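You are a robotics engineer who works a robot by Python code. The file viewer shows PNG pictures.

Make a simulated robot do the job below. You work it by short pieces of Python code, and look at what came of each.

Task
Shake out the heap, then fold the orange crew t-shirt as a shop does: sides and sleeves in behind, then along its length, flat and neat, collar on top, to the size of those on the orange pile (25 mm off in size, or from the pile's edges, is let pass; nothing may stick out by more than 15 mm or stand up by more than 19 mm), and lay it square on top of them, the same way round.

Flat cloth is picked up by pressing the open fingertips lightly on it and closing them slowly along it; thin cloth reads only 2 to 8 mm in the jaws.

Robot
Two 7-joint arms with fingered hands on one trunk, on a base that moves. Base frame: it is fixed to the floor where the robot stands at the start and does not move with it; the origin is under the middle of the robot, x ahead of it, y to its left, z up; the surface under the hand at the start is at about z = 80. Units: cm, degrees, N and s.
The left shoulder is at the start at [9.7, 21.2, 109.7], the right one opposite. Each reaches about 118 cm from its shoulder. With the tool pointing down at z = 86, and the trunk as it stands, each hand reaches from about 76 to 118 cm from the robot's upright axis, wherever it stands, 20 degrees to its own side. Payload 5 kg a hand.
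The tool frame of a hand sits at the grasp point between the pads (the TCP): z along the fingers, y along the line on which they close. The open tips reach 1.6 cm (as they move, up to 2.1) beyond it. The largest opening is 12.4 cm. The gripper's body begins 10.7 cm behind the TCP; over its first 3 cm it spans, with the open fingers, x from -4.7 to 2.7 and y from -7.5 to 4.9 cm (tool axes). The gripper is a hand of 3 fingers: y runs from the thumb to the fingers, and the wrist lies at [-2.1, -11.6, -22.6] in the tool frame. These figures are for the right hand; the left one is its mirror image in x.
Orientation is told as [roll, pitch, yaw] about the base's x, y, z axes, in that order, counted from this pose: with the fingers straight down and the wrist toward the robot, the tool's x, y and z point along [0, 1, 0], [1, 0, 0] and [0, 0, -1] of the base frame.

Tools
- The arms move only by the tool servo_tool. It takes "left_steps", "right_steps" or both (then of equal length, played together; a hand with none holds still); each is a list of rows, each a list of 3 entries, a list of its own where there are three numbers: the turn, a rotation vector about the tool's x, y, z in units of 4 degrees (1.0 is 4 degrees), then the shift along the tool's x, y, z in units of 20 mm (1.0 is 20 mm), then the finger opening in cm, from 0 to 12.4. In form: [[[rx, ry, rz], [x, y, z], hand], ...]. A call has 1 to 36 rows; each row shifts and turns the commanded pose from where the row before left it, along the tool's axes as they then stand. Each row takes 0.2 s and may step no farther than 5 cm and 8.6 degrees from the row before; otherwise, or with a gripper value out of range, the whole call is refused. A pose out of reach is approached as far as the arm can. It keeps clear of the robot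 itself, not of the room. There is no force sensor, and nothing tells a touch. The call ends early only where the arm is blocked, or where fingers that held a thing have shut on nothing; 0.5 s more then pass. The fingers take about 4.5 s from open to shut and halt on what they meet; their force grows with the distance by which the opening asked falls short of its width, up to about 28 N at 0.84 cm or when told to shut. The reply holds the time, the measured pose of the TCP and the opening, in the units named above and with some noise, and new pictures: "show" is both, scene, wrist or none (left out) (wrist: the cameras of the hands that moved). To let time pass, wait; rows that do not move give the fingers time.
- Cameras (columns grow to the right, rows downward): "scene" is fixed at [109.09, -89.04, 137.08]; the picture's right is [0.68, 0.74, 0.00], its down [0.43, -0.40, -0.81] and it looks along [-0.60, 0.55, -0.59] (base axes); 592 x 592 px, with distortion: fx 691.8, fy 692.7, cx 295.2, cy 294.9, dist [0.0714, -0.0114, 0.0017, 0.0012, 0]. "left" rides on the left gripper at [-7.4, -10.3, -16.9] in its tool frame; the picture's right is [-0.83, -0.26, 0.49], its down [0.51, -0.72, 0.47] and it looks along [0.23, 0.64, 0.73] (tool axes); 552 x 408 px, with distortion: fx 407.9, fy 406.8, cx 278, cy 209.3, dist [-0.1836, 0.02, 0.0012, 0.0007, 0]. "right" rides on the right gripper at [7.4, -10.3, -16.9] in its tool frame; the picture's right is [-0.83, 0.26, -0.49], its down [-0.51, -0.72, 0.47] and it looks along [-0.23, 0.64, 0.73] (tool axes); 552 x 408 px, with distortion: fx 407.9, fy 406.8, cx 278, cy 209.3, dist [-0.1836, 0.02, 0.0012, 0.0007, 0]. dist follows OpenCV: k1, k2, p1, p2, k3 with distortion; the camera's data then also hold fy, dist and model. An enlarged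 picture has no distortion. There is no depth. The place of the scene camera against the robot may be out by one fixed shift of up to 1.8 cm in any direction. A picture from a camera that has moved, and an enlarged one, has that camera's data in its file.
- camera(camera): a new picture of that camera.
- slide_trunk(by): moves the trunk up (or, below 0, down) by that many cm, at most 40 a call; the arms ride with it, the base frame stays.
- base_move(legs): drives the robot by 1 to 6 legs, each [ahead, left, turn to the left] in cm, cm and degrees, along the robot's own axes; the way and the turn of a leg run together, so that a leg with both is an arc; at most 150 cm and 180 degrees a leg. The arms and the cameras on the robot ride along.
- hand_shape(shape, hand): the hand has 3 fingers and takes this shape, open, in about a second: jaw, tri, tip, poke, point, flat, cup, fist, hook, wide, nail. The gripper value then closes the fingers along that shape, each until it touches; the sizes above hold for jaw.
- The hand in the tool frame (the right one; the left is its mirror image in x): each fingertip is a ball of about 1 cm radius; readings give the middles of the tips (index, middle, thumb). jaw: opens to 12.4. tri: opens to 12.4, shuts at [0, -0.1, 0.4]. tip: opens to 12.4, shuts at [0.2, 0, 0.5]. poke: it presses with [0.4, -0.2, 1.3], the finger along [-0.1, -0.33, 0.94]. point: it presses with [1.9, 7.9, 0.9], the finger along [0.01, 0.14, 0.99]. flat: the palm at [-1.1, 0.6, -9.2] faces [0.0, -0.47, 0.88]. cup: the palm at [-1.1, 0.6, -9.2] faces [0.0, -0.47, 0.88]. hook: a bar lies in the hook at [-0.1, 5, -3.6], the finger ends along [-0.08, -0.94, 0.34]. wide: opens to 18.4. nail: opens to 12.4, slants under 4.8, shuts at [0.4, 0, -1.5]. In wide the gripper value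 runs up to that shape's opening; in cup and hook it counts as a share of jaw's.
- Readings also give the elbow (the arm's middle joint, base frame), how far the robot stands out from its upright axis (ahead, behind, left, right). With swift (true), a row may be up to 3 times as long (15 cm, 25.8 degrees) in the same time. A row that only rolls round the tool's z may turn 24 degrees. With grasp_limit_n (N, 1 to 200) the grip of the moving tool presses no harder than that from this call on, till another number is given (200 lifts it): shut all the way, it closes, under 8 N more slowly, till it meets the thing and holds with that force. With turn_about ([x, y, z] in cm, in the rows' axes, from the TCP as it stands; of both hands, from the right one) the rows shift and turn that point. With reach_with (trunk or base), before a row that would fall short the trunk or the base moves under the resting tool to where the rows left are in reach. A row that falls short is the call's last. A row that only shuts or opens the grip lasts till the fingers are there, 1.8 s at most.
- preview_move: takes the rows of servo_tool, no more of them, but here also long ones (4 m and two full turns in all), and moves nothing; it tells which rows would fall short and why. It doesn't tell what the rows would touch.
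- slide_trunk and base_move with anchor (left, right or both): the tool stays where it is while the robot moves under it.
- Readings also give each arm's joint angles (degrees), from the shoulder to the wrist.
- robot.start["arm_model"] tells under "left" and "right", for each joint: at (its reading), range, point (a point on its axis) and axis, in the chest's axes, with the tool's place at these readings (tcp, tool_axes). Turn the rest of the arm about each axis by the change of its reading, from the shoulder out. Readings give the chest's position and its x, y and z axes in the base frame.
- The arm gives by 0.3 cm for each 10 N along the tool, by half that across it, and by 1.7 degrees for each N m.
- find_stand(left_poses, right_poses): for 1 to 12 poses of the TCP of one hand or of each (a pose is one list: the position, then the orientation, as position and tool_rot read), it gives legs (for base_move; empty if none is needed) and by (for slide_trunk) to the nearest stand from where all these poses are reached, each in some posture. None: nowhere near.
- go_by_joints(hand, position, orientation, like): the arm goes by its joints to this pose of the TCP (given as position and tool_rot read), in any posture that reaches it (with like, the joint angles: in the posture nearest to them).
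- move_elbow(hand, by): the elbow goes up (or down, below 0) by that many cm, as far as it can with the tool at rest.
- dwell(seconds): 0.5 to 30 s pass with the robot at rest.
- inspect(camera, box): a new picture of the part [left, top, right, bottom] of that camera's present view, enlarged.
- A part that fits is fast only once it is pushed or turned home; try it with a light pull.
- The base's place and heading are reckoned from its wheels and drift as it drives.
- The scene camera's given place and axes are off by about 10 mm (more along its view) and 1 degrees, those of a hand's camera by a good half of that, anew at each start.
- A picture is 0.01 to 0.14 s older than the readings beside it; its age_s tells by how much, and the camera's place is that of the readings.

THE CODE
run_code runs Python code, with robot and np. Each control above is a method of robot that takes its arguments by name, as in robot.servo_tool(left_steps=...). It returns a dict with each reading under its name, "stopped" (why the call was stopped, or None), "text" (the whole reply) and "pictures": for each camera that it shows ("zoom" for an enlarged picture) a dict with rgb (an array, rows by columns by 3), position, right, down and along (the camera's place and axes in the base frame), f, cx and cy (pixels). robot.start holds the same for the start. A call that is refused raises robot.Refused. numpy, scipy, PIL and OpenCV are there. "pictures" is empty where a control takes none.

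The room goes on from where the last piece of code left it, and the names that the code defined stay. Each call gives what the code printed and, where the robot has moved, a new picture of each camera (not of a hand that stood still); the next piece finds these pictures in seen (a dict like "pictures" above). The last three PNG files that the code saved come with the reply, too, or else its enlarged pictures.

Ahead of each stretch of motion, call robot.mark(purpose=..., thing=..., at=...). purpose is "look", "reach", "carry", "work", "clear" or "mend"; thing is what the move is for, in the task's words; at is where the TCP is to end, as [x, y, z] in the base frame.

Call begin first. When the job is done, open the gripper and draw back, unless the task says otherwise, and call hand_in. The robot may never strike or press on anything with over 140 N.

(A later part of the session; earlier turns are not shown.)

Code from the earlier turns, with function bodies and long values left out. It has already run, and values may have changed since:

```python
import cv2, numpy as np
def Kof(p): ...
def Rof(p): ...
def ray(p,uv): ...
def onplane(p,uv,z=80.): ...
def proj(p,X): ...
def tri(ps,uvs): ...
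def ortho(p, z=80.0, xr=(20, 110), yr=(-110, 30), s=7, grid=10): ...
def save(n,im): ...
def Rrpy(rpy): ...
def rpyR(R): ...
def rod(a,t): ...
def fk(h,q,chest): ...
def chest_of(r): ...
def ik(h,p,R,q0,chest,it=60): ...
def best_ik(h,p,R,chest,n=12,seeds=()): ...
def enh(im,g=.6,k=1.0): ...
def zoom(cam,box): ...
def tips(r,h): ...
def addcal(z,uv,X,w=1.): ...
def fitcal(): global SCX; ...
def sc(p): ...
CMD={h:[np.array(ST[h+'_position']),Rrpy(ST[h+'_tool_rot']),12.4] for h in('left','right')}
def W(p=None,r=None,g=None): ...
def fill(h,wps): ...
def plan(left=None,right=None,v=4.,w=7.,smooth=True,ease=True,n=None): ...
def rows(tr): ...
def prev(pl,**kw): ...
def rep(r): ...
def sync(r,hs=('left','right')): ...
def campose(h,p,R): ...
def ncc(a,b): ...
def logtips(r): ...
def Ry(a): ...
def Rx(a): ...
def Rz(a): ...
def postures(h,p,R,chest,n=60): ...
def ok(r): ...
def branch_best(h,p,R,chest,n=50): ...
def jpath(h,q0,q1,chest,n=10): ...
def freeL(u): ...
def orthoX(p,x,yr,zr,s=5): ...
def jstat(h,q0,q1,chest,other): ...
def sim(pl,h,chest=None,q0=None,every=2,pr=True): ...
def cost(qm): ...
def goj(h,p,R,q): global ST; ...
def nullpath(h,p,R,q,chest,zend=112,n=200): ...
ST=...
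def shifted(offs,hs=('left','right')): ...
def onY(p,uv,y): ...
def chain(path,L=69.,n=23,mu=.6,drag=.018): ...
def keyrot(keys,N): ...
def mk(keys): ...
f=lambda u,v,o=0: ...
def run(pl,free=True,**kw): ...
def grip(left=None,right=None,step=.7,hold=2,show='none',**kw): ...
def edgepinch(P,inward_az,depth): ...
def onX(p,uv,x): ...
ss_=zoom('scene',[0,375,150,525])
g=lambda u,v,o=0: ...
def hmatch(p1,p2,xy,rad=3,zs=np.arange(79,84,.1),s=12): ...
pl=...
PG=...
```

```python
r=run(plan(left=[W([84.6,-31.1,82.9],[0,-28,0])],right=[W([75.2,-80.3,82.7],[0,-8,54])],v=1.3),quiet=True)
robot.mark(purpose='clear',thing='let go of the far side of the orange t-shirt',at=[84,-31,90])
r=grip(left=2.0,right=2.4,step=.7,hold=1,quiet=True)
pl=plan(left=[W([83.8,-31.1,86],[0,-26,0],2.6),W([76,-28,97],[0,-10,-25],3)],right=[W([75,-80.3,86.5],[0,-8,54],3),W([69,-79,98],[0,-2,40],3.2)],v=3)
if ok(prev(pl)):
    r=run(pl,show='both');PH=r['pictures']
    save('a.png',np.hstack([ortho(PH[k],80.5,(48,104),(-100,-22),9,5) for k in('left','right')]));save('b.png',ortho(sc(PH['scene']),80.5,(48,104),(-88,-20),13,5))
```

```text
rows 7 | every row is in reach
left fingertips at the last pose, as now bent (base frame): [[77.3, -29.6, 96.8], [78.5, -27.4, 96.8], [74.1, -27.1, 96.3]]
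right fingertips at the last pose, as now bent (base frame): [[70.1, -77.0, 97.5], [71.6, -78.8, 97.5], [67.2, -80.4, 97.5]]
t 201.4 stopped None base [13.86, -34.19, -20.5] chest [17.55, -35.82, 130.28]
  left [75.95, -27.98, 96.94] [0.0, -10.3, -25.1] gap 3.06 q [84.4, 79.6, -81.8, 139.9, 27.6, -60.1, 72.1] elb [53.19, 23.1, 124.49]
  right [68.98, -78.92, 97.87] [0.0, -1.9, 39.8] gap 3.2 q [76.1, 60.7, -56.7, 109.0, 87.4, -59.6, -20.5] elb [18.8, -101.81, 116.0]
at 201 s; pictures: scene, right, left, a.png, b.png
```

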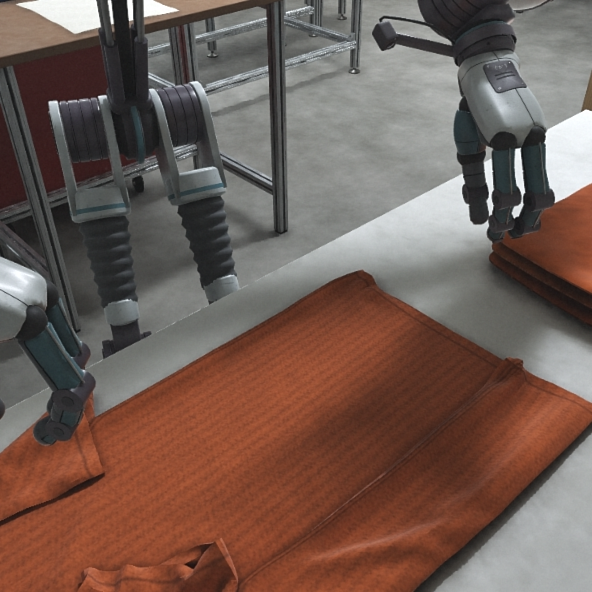

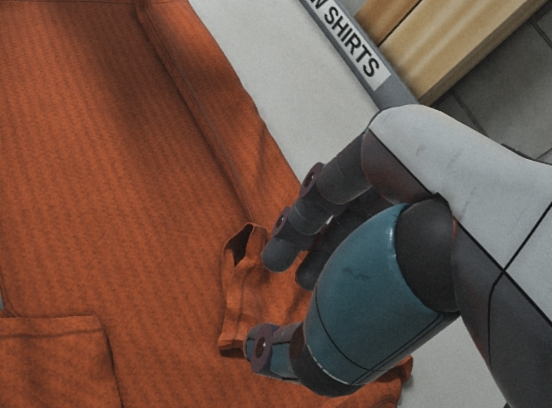

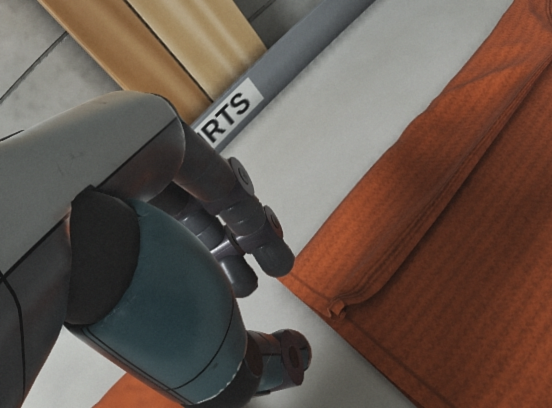

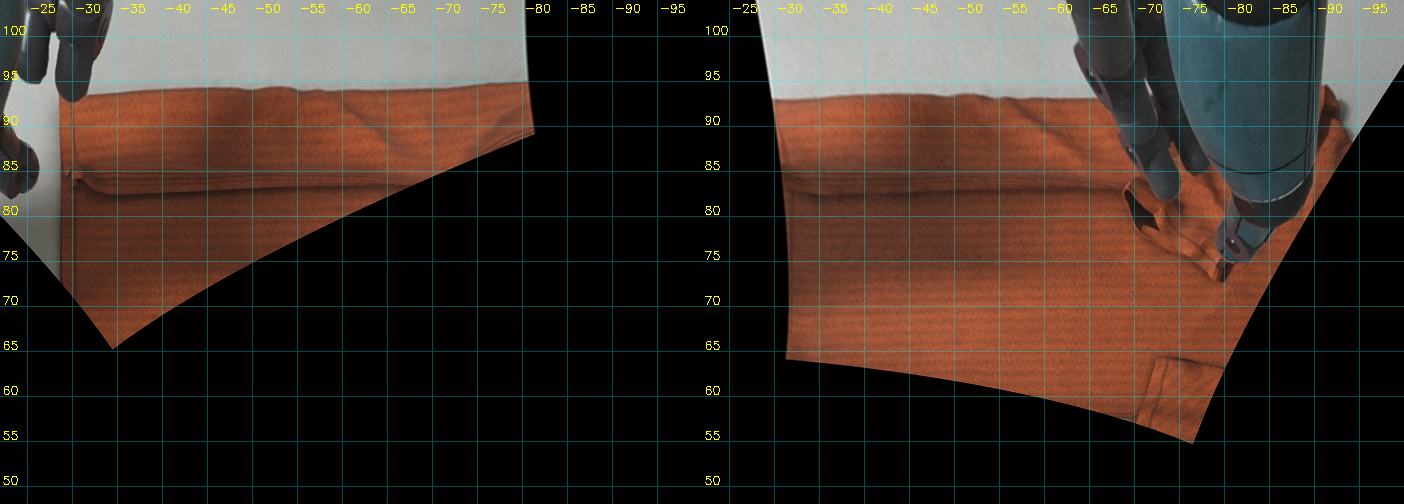

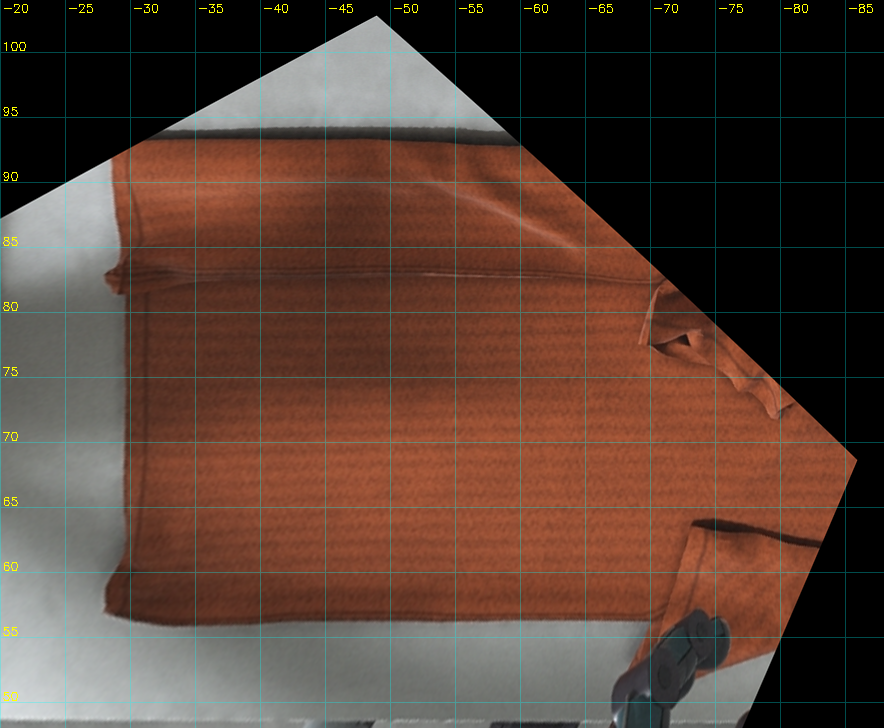

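```python
s1=zoom('scene',[60,480,280,592]);r1=zoom('right',[190,200,330,380]);r2=zoom('right',[0,280,170,408])
save('a.png',enh(s1['rgb'],.7,1.4));save('b.png',np.hstack([enh(r1['rgb'],.7,1.4),enh(r2['rgb'],.7,1.4)]))
print(tri([sc(PH['scene']),PH['right']],[(222,540),(250,223)]),tri([sc(PH['scene']),PH['right']],[(240,580),(262,232)]))
print('near cuff corner',tri([sc(PH['scene']),PH['right']],[(103,473),(97,316)]))
```

```text
(array([ 79.88735   , -70.31503054,  84.11581857]), [np.float64(0.17810483674404676), np.float64(0.17810483674404287)]) (array([ 82.61200493, -70.78474376,  81.77791532]), [np.float64(0.07008860797817908), np.float64(0.07008860797818373)])
near cuff corner (array([ 63.9868813 , -73.1118474 ,  81.02125183]), [np.float64(0.3252943519706303), np.float64(0.3252943519706453)])
at 201 s; pictures: a.png, b.png
```

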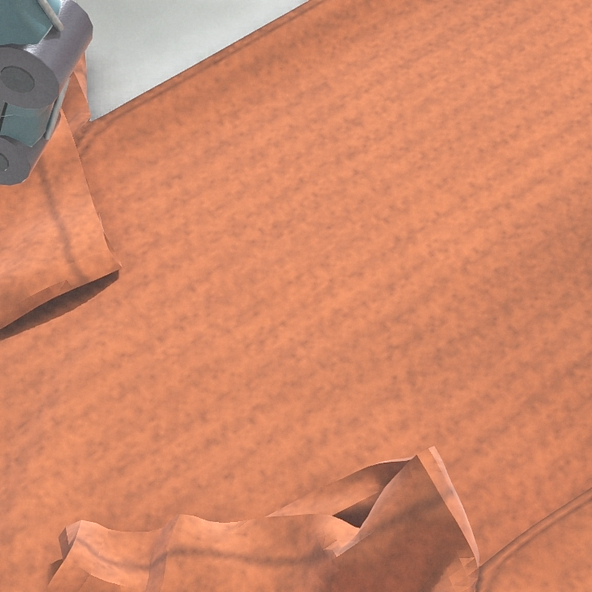

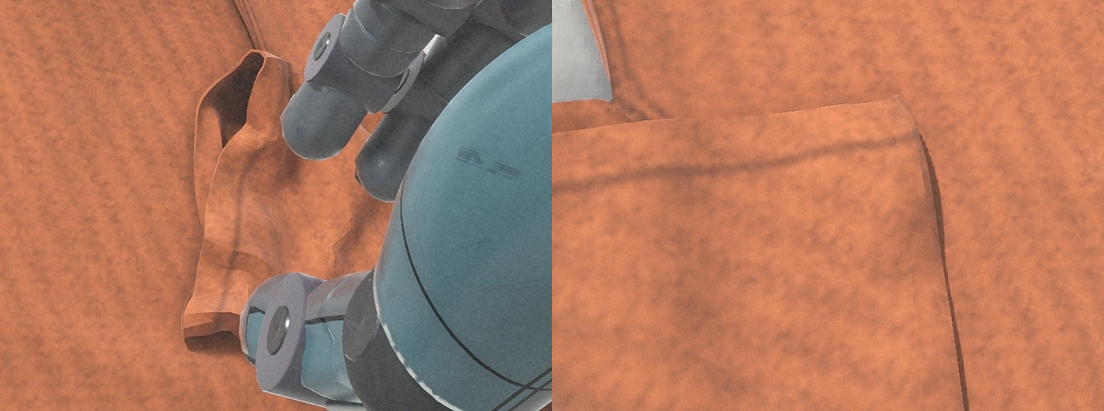

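```python
CH=chest_of(ST)
for R in (Rrpy([0,0,-45]),Ry(12)@Rrpy([0,0,-45]),Ry(15)@Rrpy([0,0,-25]),Ry(20)@Rrpy([0,0,0])):
    pl=plan(left=[W([62,-29,93],R),W([57,-30.5,82],R),W([67,-31,89],R),W([76,-31,83],R)],v=3);o=sim(pl,'left',pr=False)
    print(rpyR(R).round(),'max e',max(a[1] for a in o).round(2),'max q',np.array([a[0] for a in o]).max(0).round(),'min q',np.array([a[0] for a in o]).min(0).round());prev(pl)
save('a.png',enh(zoom('scene',[320,245,410,325])['rgb'],.7,1.4))
```

```text
[  0.   0. -45.] max e 4.4 max q [131.  81. -82. 142.  42. -34.  85.] min q [  84.   62. -143.  125.    5.  -60.   53.]
rows 21 | left hand would fall short: row 3, 4, 5, 7 (row 3: joint 4 at its end (1 is at the shoulder); short by 2.7 cm and 4.0 degrees; another posture of the arm reaches the last pose; with reach_with the robot looks for a place from which the rows are in reach)
left fingertips at the last pose, as now bent (base frame): [[77.0, -33.3, 82.6], [78.8, -31.6, 82.6], [74.2, -29.2, 82.8]]
[ -9.   8. -46.] max e 1.37 max q [ 96.  82. -82. 142.  59. -42.  72.] min q [  84.   69. -104.  119.   27.  -60.   39.]
rows 21 | every row is in reach
left fingertips at the last pose, as now bent (base frame): [[76.9, -33.3, 82.3], [78.6, -31.6, 81.9], [74.2, -29.2, 83.1]]
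[ -6.  14. -26.] max e 2.26 max q [109.  80. -82. 142.  53. -50.  89.] min q [  84.   65. -117.  121.   27.  -65.   69.]
rows 21 | left hand would fall short: row 3, 4 (row 3: joint 4 at its end (1 is at the shoulder); short by 1.1 cm and 1.0 degrees; another posture of the arm reaches the last pose; with reach_with the robot looks for a place from which the rows are in reach)
left fingertips at the last pose, as now bent (base frame): [[77.6, -32.8, 82.1], [78.6, -30.5, 81.8], [73.7, -29.9, 83.3]]
[ 0. 20.  0.] max e 1.91 max q [102.  80. -82. 142.  56. -60. 110.] min q [  84.   61. -109.  120.   27.  -85.   72.]
rows 22 | left hand would fall short: row 3, 4 (row 3: joint 4 at its end (1 is at the shoulder); short by 0.6 cm and 1.0 degrees; another posture of the arm reaches the last pose; with reach_with the robot looks for a place from which the rows are in reach)
left fingertips at the last pose, as now bent (base frame): [[78.0, -31.9, 81.8], [78.0, -29.4, 81.8], [73.5, -31.0, 83.6]]
at 201 s; pictures: scene, a.png
```

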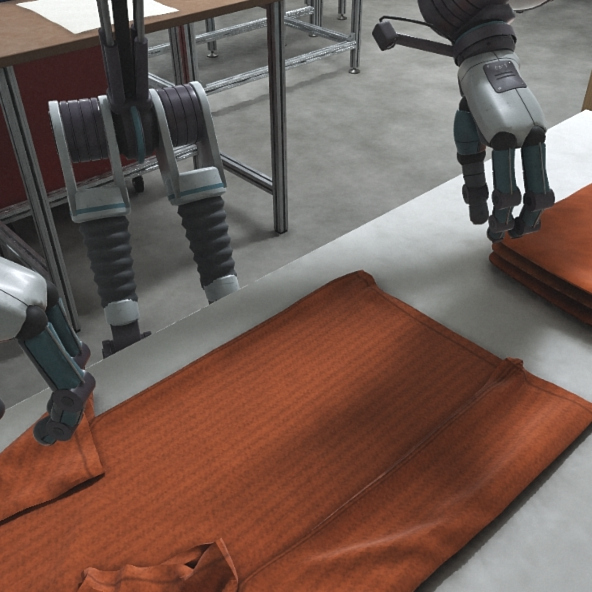

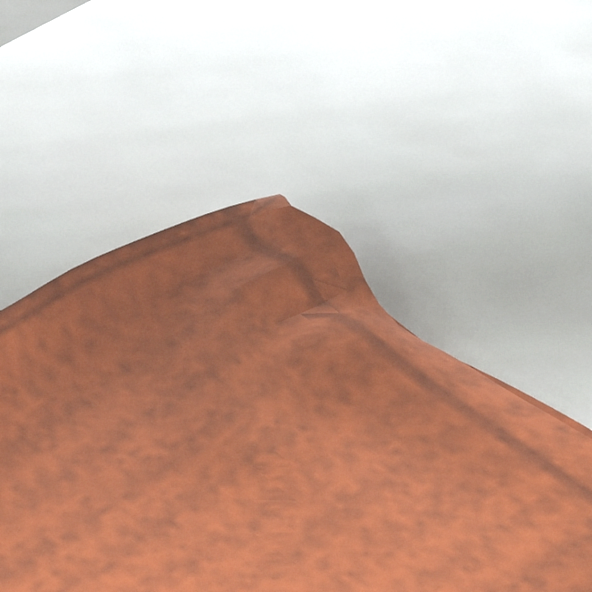

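```python
RLn=Ry(12)@Rrpy([0,0,-42])
pl=plan(right=[W([77,-77.5,89],[0,0,30],.4),W([80.8,-75,84.3],[0,0,25],.4),W([80.3,-71.8,82.9],[0,0,25]),W([79.3,-68.3,81.95],[0,0,25])],
        left=[W([69,-28.5,91.5],Ry(7)@Rrpy([0,0,-36]),3),W([63,-29.5,88],RLn,3),W([60.5,-30,87],RLn),W([58.2,-30.2,86.2],RLn)],v=2.2)
o=sim(pl,'left',every=3)
if ok(prev(pl)):
    robot.mark(purpose='work',thing='smooth the far sleeve of the orange t-shirt',at=[79.3,-68.3,82])
    r=run(pl,show='both',free=False);sync(r,['left'])
    save('a.png',enh(zoom('scene',[120,440,340,592])['rgb'],.7,1.4))
```

```text
0 [ 76. -28.  97.] [ 84.  80. -82. 140.  27. -60.  72.] e 0.0 elb [ 53.  23. 124.]
3 [ 73. -28.  94.] [ 85.  79. -83. 139.  37. -57.  64.] e 0.0 elb [ 53.  23. 124.]
6 [ 69. -29.  91.] [ 85.  78. -85. 138.  47. -57.  56.] e 0.0 elb [ 54.  22. 124.]
9 [ 63. -29.  88.] [ 81.  77. -88. 140.  47. -53.  54.] e 0.0 elb [ 54.  22. 123.]
12 [ 59. -30.  86.] [ 79.  76. -91. 142.  40. -53.  59.] e 0.8 elb [ 54.  22. 121.]
13 [ 58. -30.  86.] [ 81.  76. -93. 142.  40. -53.  59.] e 1.1 elb [ 55.  22. 122.]
rows 13 | every row is in reach
left fingertips at the last pose, as now bent (base frame): [[59.2, -32.4, 85.5], [60.9, -30.6, 85.2], [56.3, -28.5, 86.4]]
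right fingertips at the last pose, as now bent (base frame): [[81.1, -66.4, 81.5], [82.3, -68.6, 81.5], [76.8, -69.4, 81.7]]
t 204.3 stopped None base [13.86, -34.19, -20.5] chest [17.54, -35.81, 130.29]
  left [58.23, -30.09, 86.26] [-7.8, 9.1, -42.7] gap 3.06 q [78.0, 76.2, -90.7, 143.9, 37.6, -55.3, 60.5] elb [54.09, 21.79, 121.3]
  right [79.29, -68.3, 81.99] [-0.2, 0.1, 25.3] gap 0.32 q [70.9, 41.4, -64.3, 98.2, 57.1, -53.8, 5.1] elb [29.7, -94.12, 105.91]
at 204 s; pictures: scene, right, left, a.png
```

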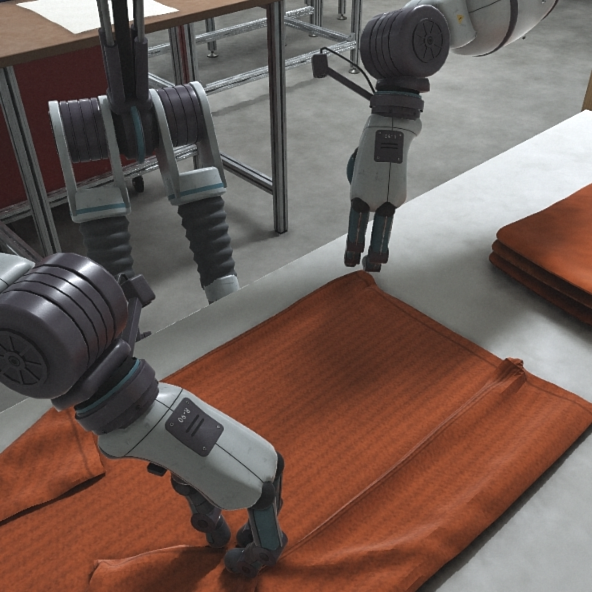

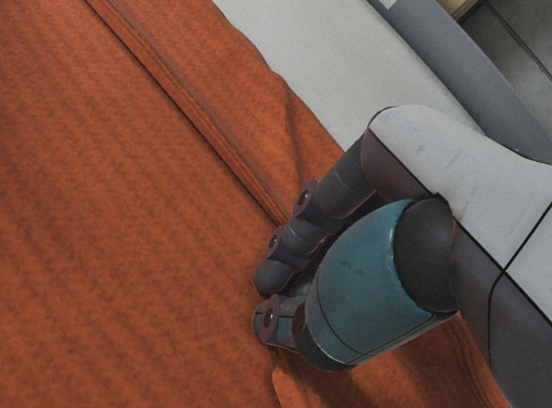

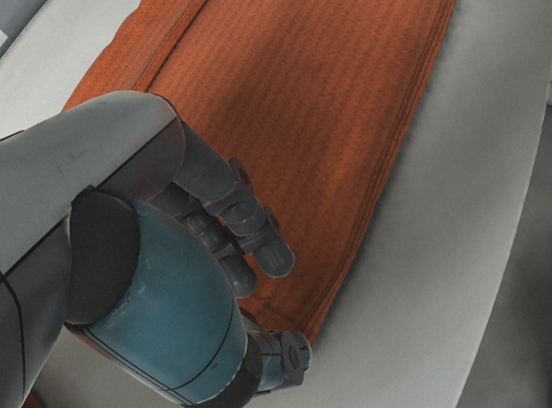

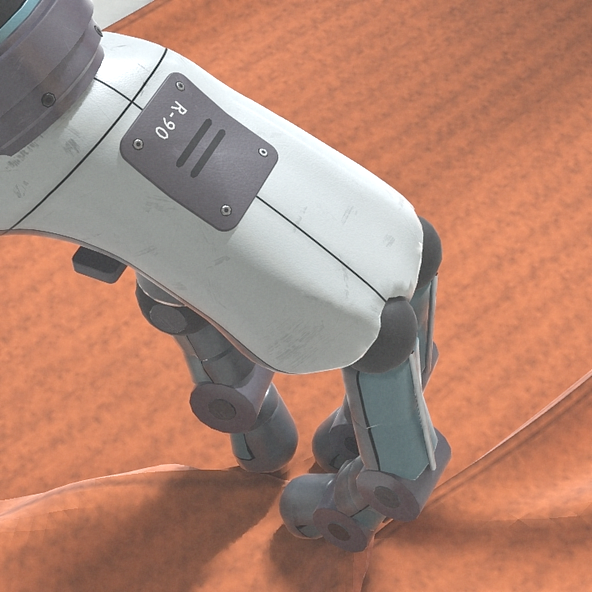

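```python
pl=plan(right=[W([79.3,-68.3,86],[0,0,25],1),W([71,-73,91],[0,0,8],3),W([62.8,-75,88],[0,0,-5],3.2)],v=3)
o=sim(pl,'right',chest_of(ST),every=3)
if ok(prev(pl)):
    robot.mark(purpose='reach',thing='near sleeve of the orange t-shirt',at=[63,-75,82])
    r=run(pl,show='both');PI=r['pictures']
    r3=zoom('right',[120,230,330,408]);save('a.png',np.hstack([enh(r3['rgb'],.7,1.4),enh(zoom('left',[200,230,400,408])['rgb'],.7,1.4)]))
    for xy in((62,-75),(60,-75),(57,-75),(54,-74),(62,-79),(67,-76),(66,-70)):print(xy,hmatch(sc(ss_),r2,xy,1.5),hmatch(r3,r2,xy,1.5))
    save('b.png',np.hstack([ortho(PI['right'],80.6,(48,76),(-86,-60),18,2),ortho(seen['left'],80.6,(48,76),(-48,-22),18,2)]))
```

```text
0 [ 79. -68.  82.] [ 71.  41. -64.  98.  57. -54.   5.] e 0.0 elb [ 30. -94. 106.]
3 [ 78. -69.  88.] [ 73.  44. -62. 104.  56. -59.  13.] e 0.0 elb [ 29. -96. 108.]
6 [ 71. -73.  91.] [ 69.  53. -59. 117.  49. -63.  30.] e 0.0 elb [ 22. -99. 110.]
9 [ 64. -75.  89.] [ 62.  61. -57. 126.  39. -65.  46.] e 0.0 elb [  15. -100.  111.]
10 [ 63. -75.  88.] [ 60.  62. -57. 127.  37. -65.  48.] e 0.0 elb [  14. -100.  111.]
rows 10 | every row is in reach
right fingertips at the last pose, as now bent (base frame): [[64.0, -74.3, 87.5], [63.9, -76.7, 87.5], [61.6, -74.9, 87.7]]
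t 207.0 stopped None base [13.87, -34.19, -20.5] chest [17.56, -35.81, 130.31]
  left [58.26, -30.09, 86.26] [-7.8, 9.1, -42.7] gap 3.06 q [78.0, 76.2, -90.7, 143.8, 37.7, -55.2, 60.4] elb [54.11, 21.89, 121.3]
  right [62.82, -75.03, 88.0] [0.1, -0.4, -4.8] gap 3.1 q [60.3, 61.9, -57.6, 126.7, 36.8, -64.3, 48.3] elb [13.91, -100.5, 111.1]
(62, -75) [ 0.36 80.6   0.33] [ 0.83 80.5   0.17]
(60, -75) [ 0.33 82.    0.5 ] [ 0.97 80.4   0.17]
(57, -75) [ 0.59 83.5  -0.25] [ 0.13 83.8   0.5 ]
(54, -74) [ 0.47 82.6   0.5 ] [ 0.  83.9 -0.5]
(62, -79) [ 0.64 81.3  -0.5 ] [ 0.36 80.6   0.17]
(67, -76) [ 0.68 80.8   0.  ] [ 0.97 79.7   0.17]
(66, -70) [ 0.86 79.4   0.17] [ 0.27 79.7   0.17]
at 207 s; pictures: scene, right, a.png, b.png
```

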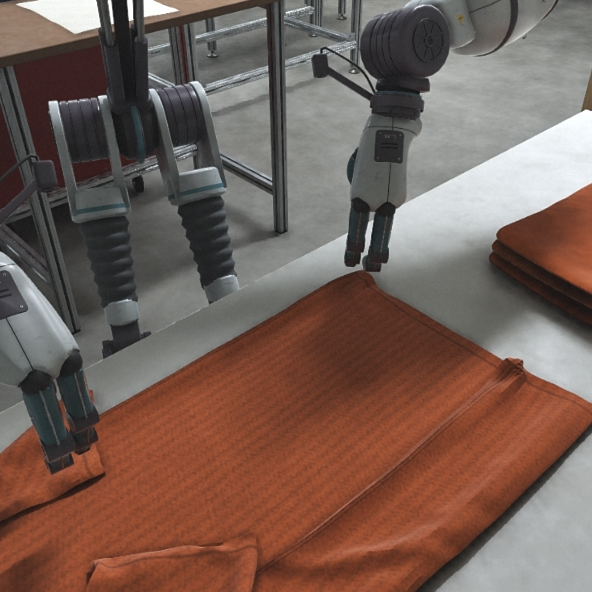

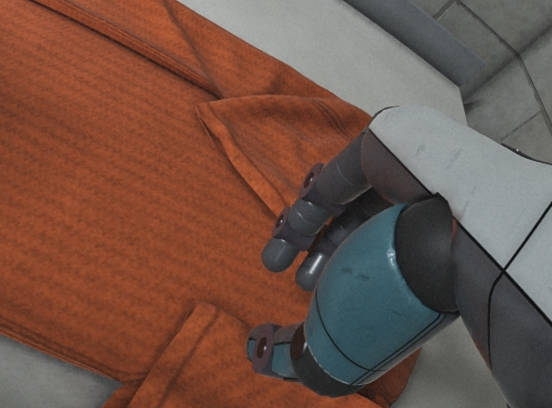

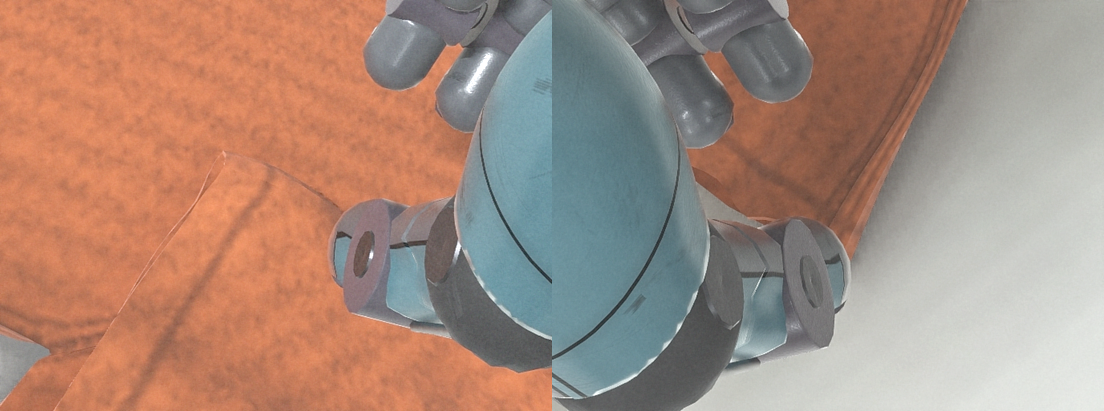

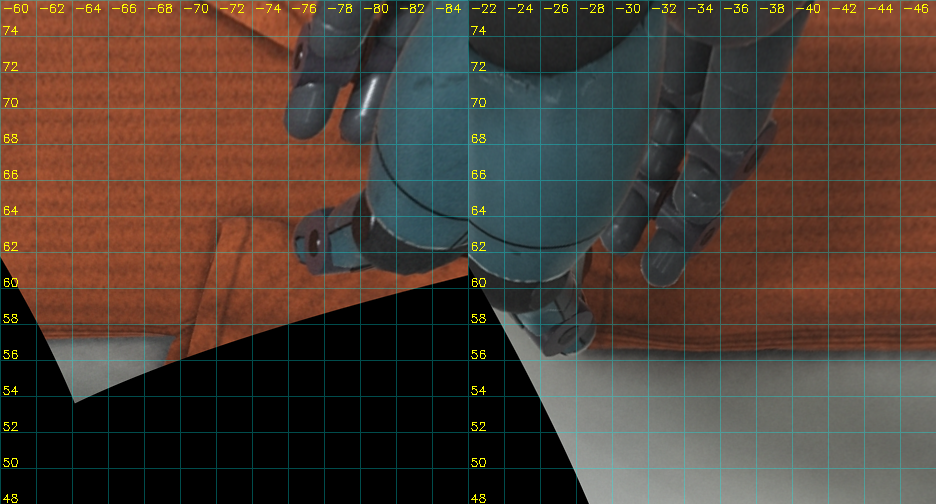

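```python
pl=plan(left=[W([56.9,-29.6,81.75],RLn,3.5)],right=[W([63.3,-74.5,81.65],[0,0,-5],3.0)],v=1.6)
def close(left=None,right=None,dz=0,step=.6,hold=2,show='wrist',**kw):
    hs=[h for h,g in(('left',left),('right',right)) if g is not None];D={'left':left,'right':right}
    n=int(np.ceil(max(CMD[h][2] for h in hs)/step))
    pl={h:[(CMD[h][0]+np.array(D[h],float)*s,CMD[h][1],CMD[h][2]*(1-s)) for s in list(np.linspace(0,1,n+1))+[1]*hold] for h in hs}
    return run(pl,free=False,show=show,**kw)
def both(): return np.hstack([enh(zoom('left',[200,200,460,400])['rgb'],.7,1.4),enh(zoom('right',[130,200,390,400])['rgb'],.7,1.4)])
if ok(prev(pl)):
    robot.mark(purpose='reach',thing='near sleeve and near hem corner of the orange t-shirt',at=[63.3,-74.5,81.7])
    r=run(pl,free=False,show='wrist');im1=both()
    if not r['stopped']:
        r=close(left=[0,0,-.3],right=[0,0,0]);save('a.png',np.vstack([im1,both()]))
```

```text
rows 5 | every row is in reach
left fingertips at the last pose, as now bent (base frame): [[57.9, -32.0, 81.0], [59.5, -30.1, 80.7], [55.0, -28.0, 81.8]]
right fingertips at the last pose, as now bent (base frame): [[65.8, -73.8, 81.1], [65.6, -76.3, 81.1], [60.6, -74.4, 81.4]]
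t 208.4 stopped None base [13.86, -34.2, -20.5] chest [17.48, -35.85, 130.27]
  left [56.97, -29.75, 82.06] [-8.1, 8.2, -42.9] gap 3.56 q [72.5, 75.4, -92.2, 141.9, 29.0, -51.8, 63.3] elb [53.69, 21.8, 119.61]
  right [63.21, -74.54, 81.73] [-0.1, 0.5, -4.8] gap 3.13 q [57.3, 59.0, -60.3, 122.1, 31.7, -61.0, 48.7] elb [14.38, -99.3, 108.29]
t 211.8 stopped None base [13.86, -34.19, -20.5] chest [17.53, -35.84, 130.25]
  left [57.01, -29.71, 81.68] [-8.2, 8.4, -42.9] gap 0.61 q [72.3, 75.3, -92.3, 141.5, 29.1, -51.6, 63.2] elb [53.71, 21.72, 119.39]
  right [63.24, -74.52, 81.71] [-0.1, 0.4, -4.8] gap 0.0 q [57.2, 59.0, -60.3, 122.2, 31.6, -60.9, 48.7] elb [14.38, -99.3, 108.29]
at 212 s; pictures: scene, right, left, a.png
```

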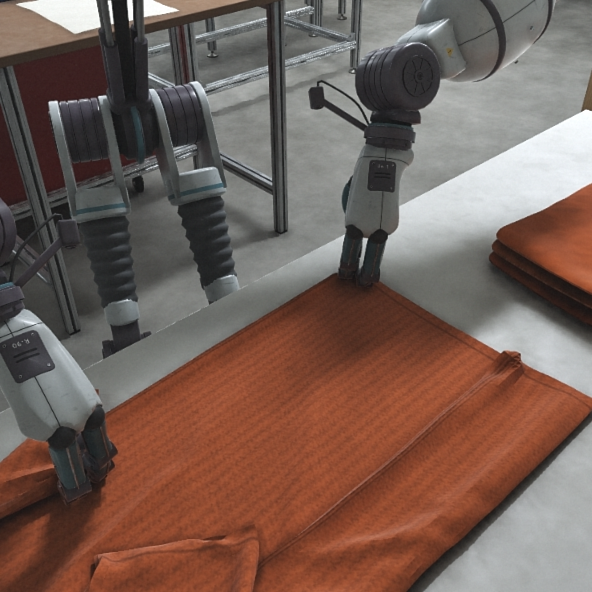

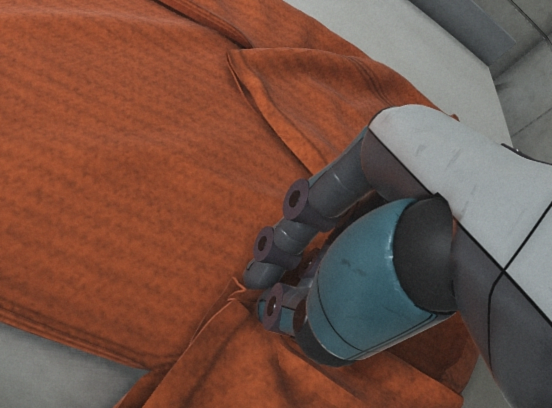

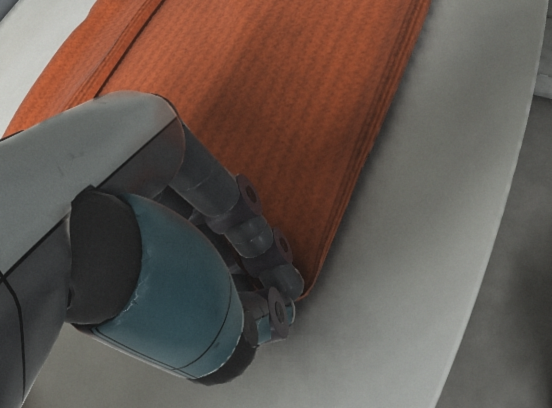

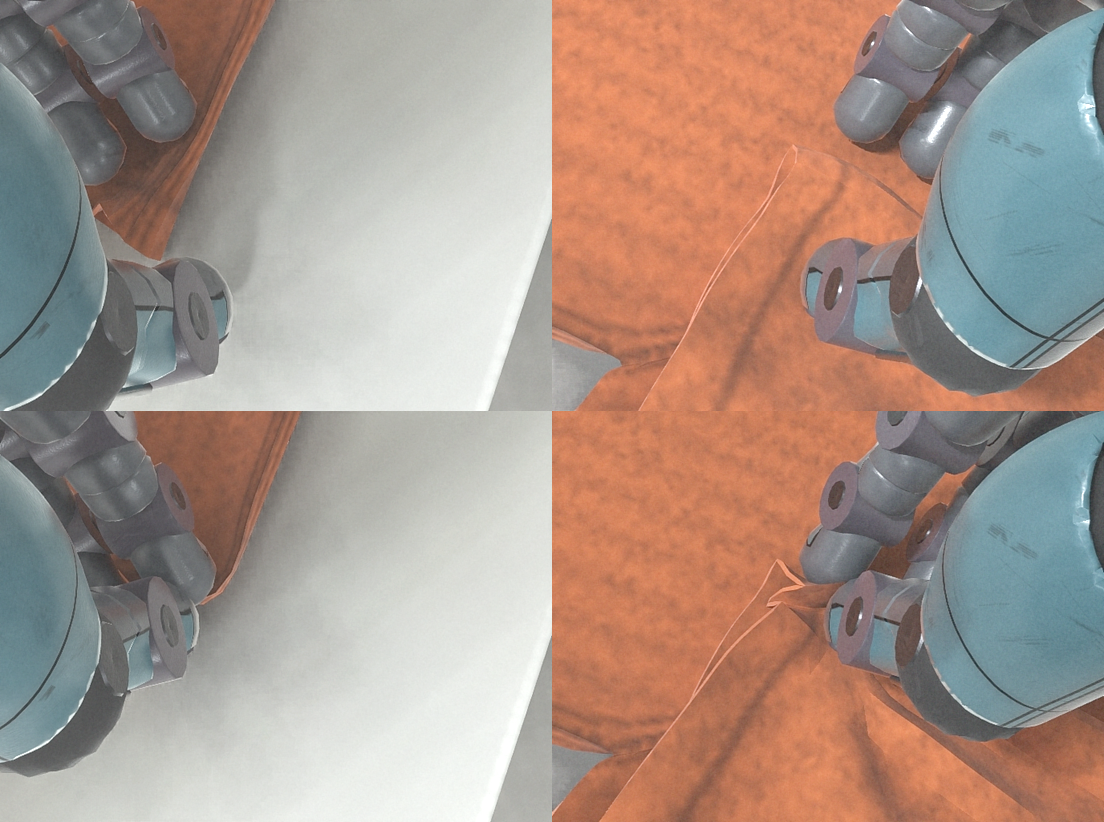

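```python
print(ST['right_fingertips'])
pl=plan(left=[W([57.8,-29.9,85],RLn)],right=[W([62,-76.5,89.5],[0,0,-12])],v=2)
if ok(prev(pl)):
    robot.mark(purpose='work',thing='fold the near side and sleeve of the orange t-shirt in',at=[86,-80,83])
    r=run(pl,show='both');PJ=r['pictures']
    save('a.png',enh(zoom('scene',[0,330,200,560])['rgb'],.7,1.4));save('b.png',ortho(sc(PJ['scene']),80.5,(48,104),(-88,-20),13,5))
    print(r['right_fingertips'])
```

```text
[[1.39, 0.7, 0.51], [-1.47, 0.46, 0.33], [0.09, -0.49, 0.09]]
rows 5 | every row is in reach
left fingertips at the last pose, as now bent (base frame): [[57.6, -31.1, 84.7], [59.4, -29.4, 84.4], [57.6, -29.8, 85.0]]
right fingertips at the last pose, as now bent (base frame): [[62.9, -76.4, 89.0], [62.1, -78.2, 89.3], [61.4, -76.7, 89.4]]
t 213.7 stopped None base [13.86, -34.19, -20.5] chest [17.58, -35.8, 130.28]
  left [57.81, -29.95, 84.97] [-8.3, 8.6, -42.8] gap 0.43 q [77.2, 76.4, -92.3, 143.3, 34.9, -53.3, 61.5] elb [53.9, 22.01, 121.0]
  right [61.95, -76.47, 89.58] [-0.3, 0.1, -12.1] gap 0.0 q [59.9, 62.5, -55.4, 128.6, 35.4, -70.2, 54.5] elb [13.5, -100.69, 111.4]
[[0.49, 0.95, 0.5], [-1.62, 0.53, 0.34], [-0.2, -0.46, 0.07]]
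at 214 s; pictures: scene, right, left, a.png, b.png
```

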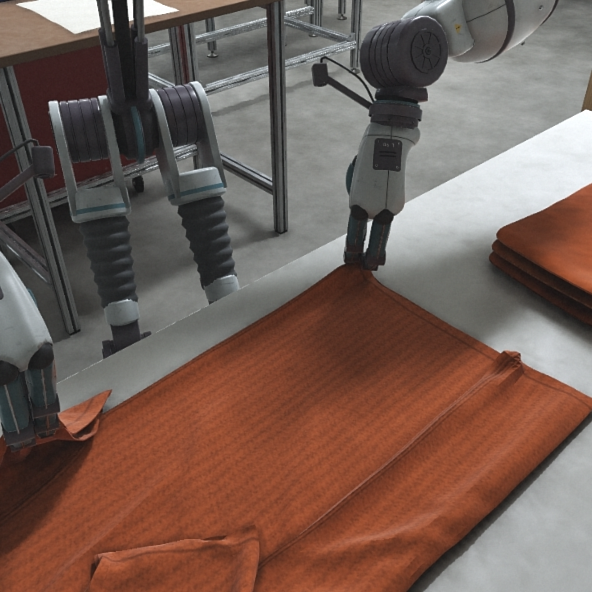

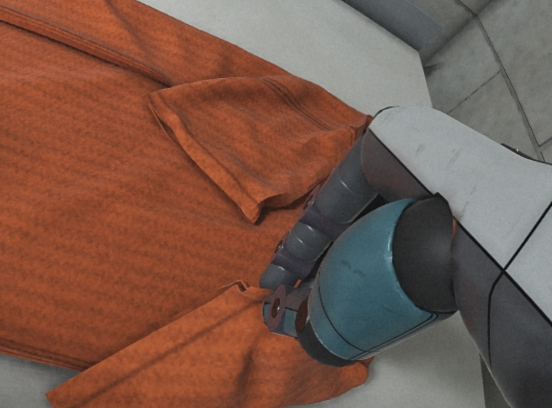

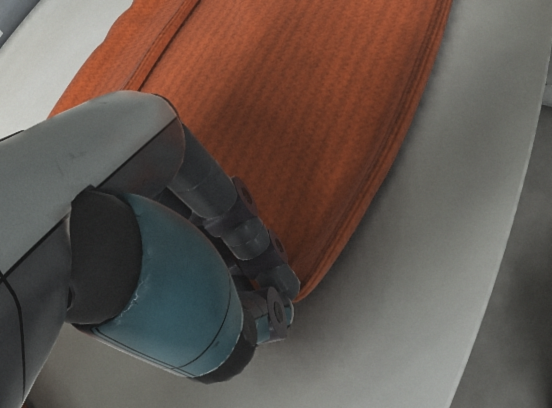

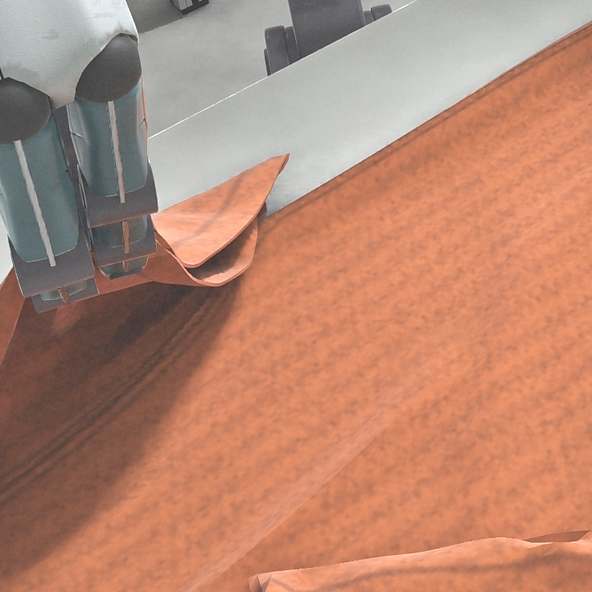

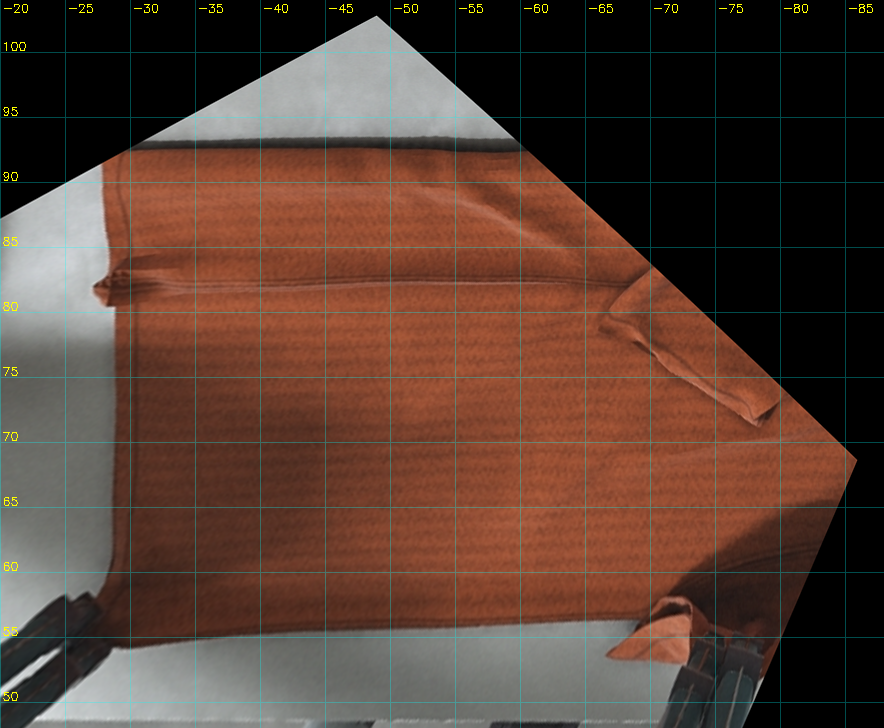

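```python
pl=plan(left=[W([60.5,-30,87.2],Ry(15)@Rrpy([0,0,-32])),W([65.7,-30.1,88.2],Ry(18)@Rrpy([0,0,-18])),W([71,-30.2,86.2],Ry(23)@Rrpy([0,0,-4])),W([74.1,-30.2,83.5],Ry(26)@Rrpy([0,0,4]))],
        right=[W([61.5,-79,95.5],[0,0,-22]),W([67,-79.6,97.5],[0,0,-34]),W([77.5,-79.6,92.5],[0,0,-46]),W([84.4,-79.6,85.6],[0,0,-52])],v=2.6,w=5)
o=sim(pl,'right',chest_of(ST),every=4);o=sim(pl,'left',chest_of(ST),every=4)
if ok(prev(pl)):
    r=run(pl,show='both');PK=r['pictures']
    save('b.png',ortho(sc(PK['scene']),80.5,(48,104),(-88,-20),13,5))
    save('a.png',np.hstack([ortho(PK[k],80.5,(55,105),(-102,-22),9,5) for k in('left','right')]))
```

```text
0 [ 62. -76.  90.] [ 60.  63. -55. 129.  35. -70.  55.] e 0.0 elb [  13. -101.  111.]
4 [ 63. -79.  97.] [ 65.  61. -51. 130.  38. -85.  65.] e 0.0 elb [  16. -101.  113.]
8 [ 73. -80.  95.] [ 71.  47. -54. 116.  31. -94.  72.] e 0.0 elb [ 26. -97. 108.]
12 [ 82. -80.  89.] [ 72.  36. -57.  99.  23. -92.  76.] e 0.0 elb [ 33. -92. 105.]
14 [ 84. -80.  86.] [ 72.  33. -58.  92.  21. -90.  77.] e 0.0 elb [ 35. -90. 104.]
0 [ 58. -30.  85.] [ 79.  76. -94. 142.  37. -52.  60.] e 0.8 elb [ 54.  22. 121.]
4 [ 63. -30.  88.] [ 86.  73. -92. 140.  45. -65.  73.] e 0.0 elb [ 57.  20. 122.]
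8 [ 69. -30.  87.] [ 89.  68. -90. 131.  54. -73.  80.] e 0.0 elb [ 60.  17. 121.]
12 [ 73. -30.  85.] [ 89.  63. -90. 123.  58. -78.  85.] e 0.0 elb [ 62.  14. 120.]
14 [ 74. -30.  84.] [ 89.  62. -90. 120.  59. -79.  86.] e 0.0 elb [ 63.  13. 119.]
rows 14 | every row is in reach
left fingertips at the last pose, as now bent (base frame): [[74.7, -30.8, 82.8], [74.7, -28.6, 82.9], [73.8, -30.1, 83.6]]
right fingertips at the last pose, as now bent (base frame): [[85.4, -80.0, 84.9], [83.5, -80.9, 85.1], [84.0, -79.3, 85.3]]
t 217.3 stopped None base [13.86, -34.19, -20.5] chest [17.49, -35.82, 130.39]
  left [74.08, -30.13, 83.46] [2.0, 25.7, 4.7] gap 0.43 q [84.1, 61.5, -85.0, 119.6, 57.4, -80.6, 85.4] elb [62.42, 13.1, 117.9]
  right [84.47, -79.62, 85.55] [0.1, 0.3, -51.9] gap 0.0 q [72.1, 32.6, -58.6, 92.0, 21.5, -89.7, 77.3] elb [35.3, -89.71, 104.4]
at 217 s; pictures: scene, right, left, b.png, a.png
```

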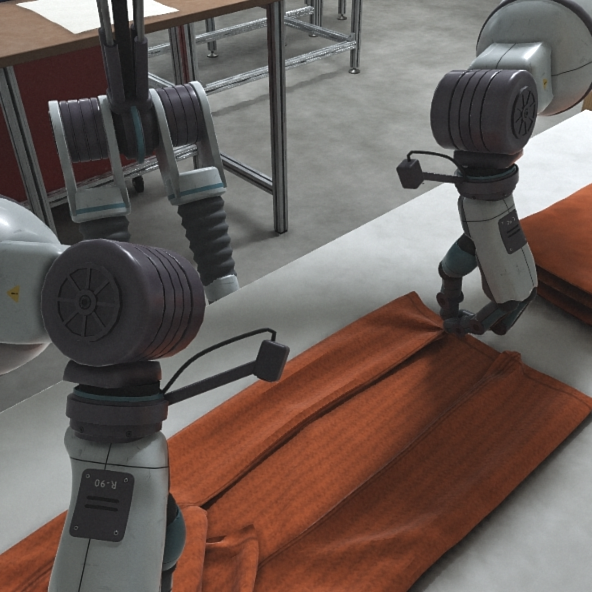

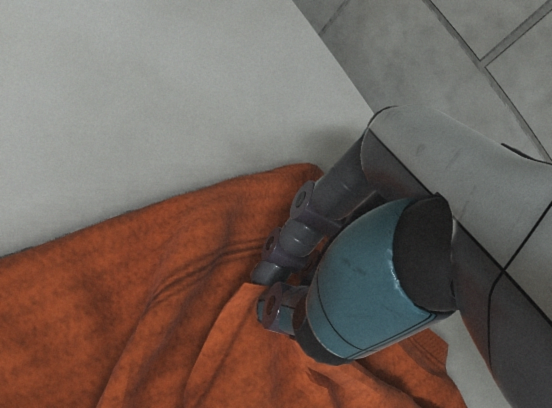

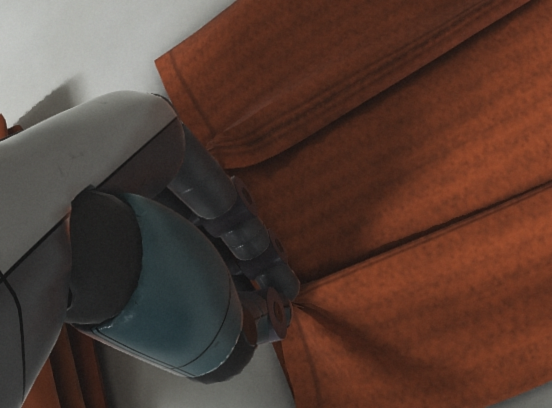

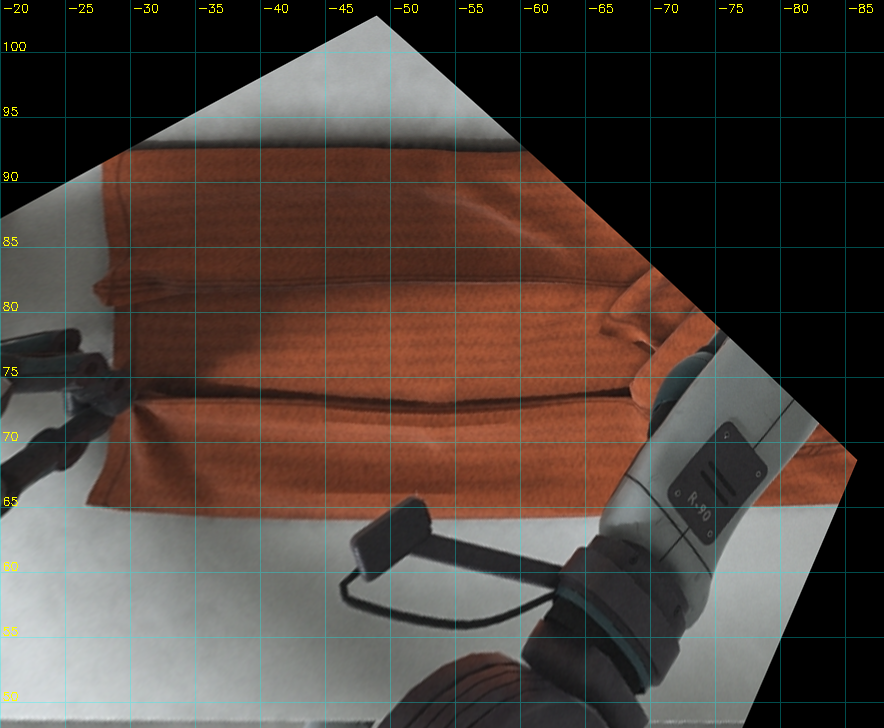

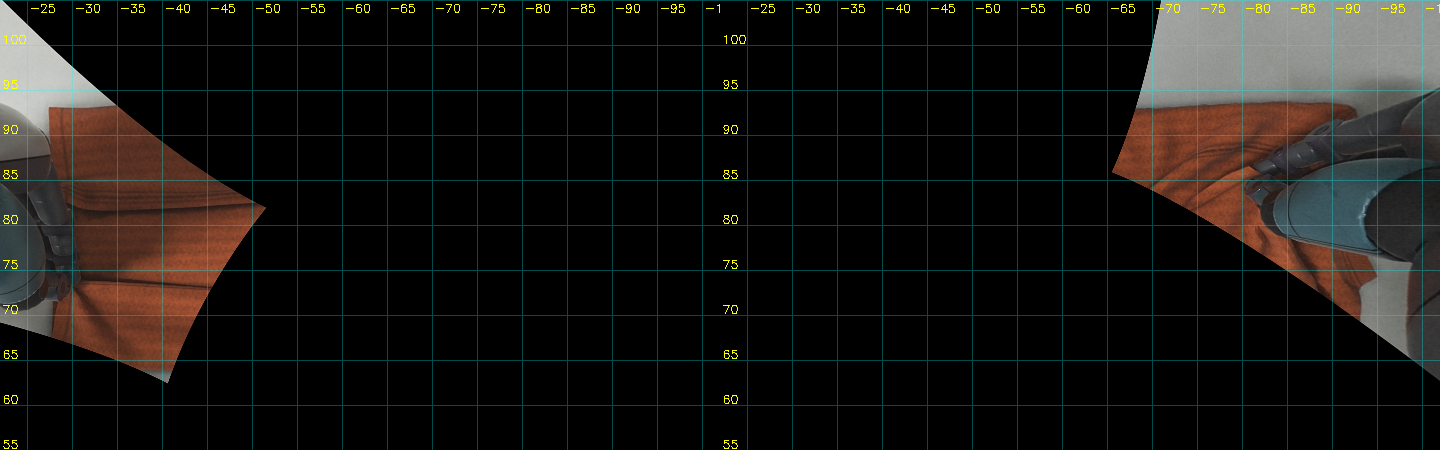

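```python
r=run(plan(left=[W([75.8,-29.6,83.0],Ry(26)@Rrpy([0,0,8]))],right=[W([86.9,-79.9,84.2],[0,0,-54])],v=1.0),show='both');PL=r['pictures']
save('b.png',ortho(sc(PL['scene']),80.8,(48,104),(-88,-20),13,5))
```

```text
t 218.5 stopped None base [13.87, -34.19, -20.5] chest [17.56, -35.81, 130.32]
  left [75.83, -29.63, 82.99] [4.0, 26.1, 8.6] gap 0.43 q [84.4, 60.4, -84.7, 116.6, 58.3, -82.3, 86.1] elb [62.93, 12.4, 117.6]
  right [86.91, -79.89, 84.08] [-0.3, -0.2, -53.8] gap 0.0 q [73.5, 29.7, -59.8, 86.4, 20.3, -88.4, 78.2] elb [37.4, -88.2, 104.3]
at 218 s; pictures: scene, right, left, b.png
```

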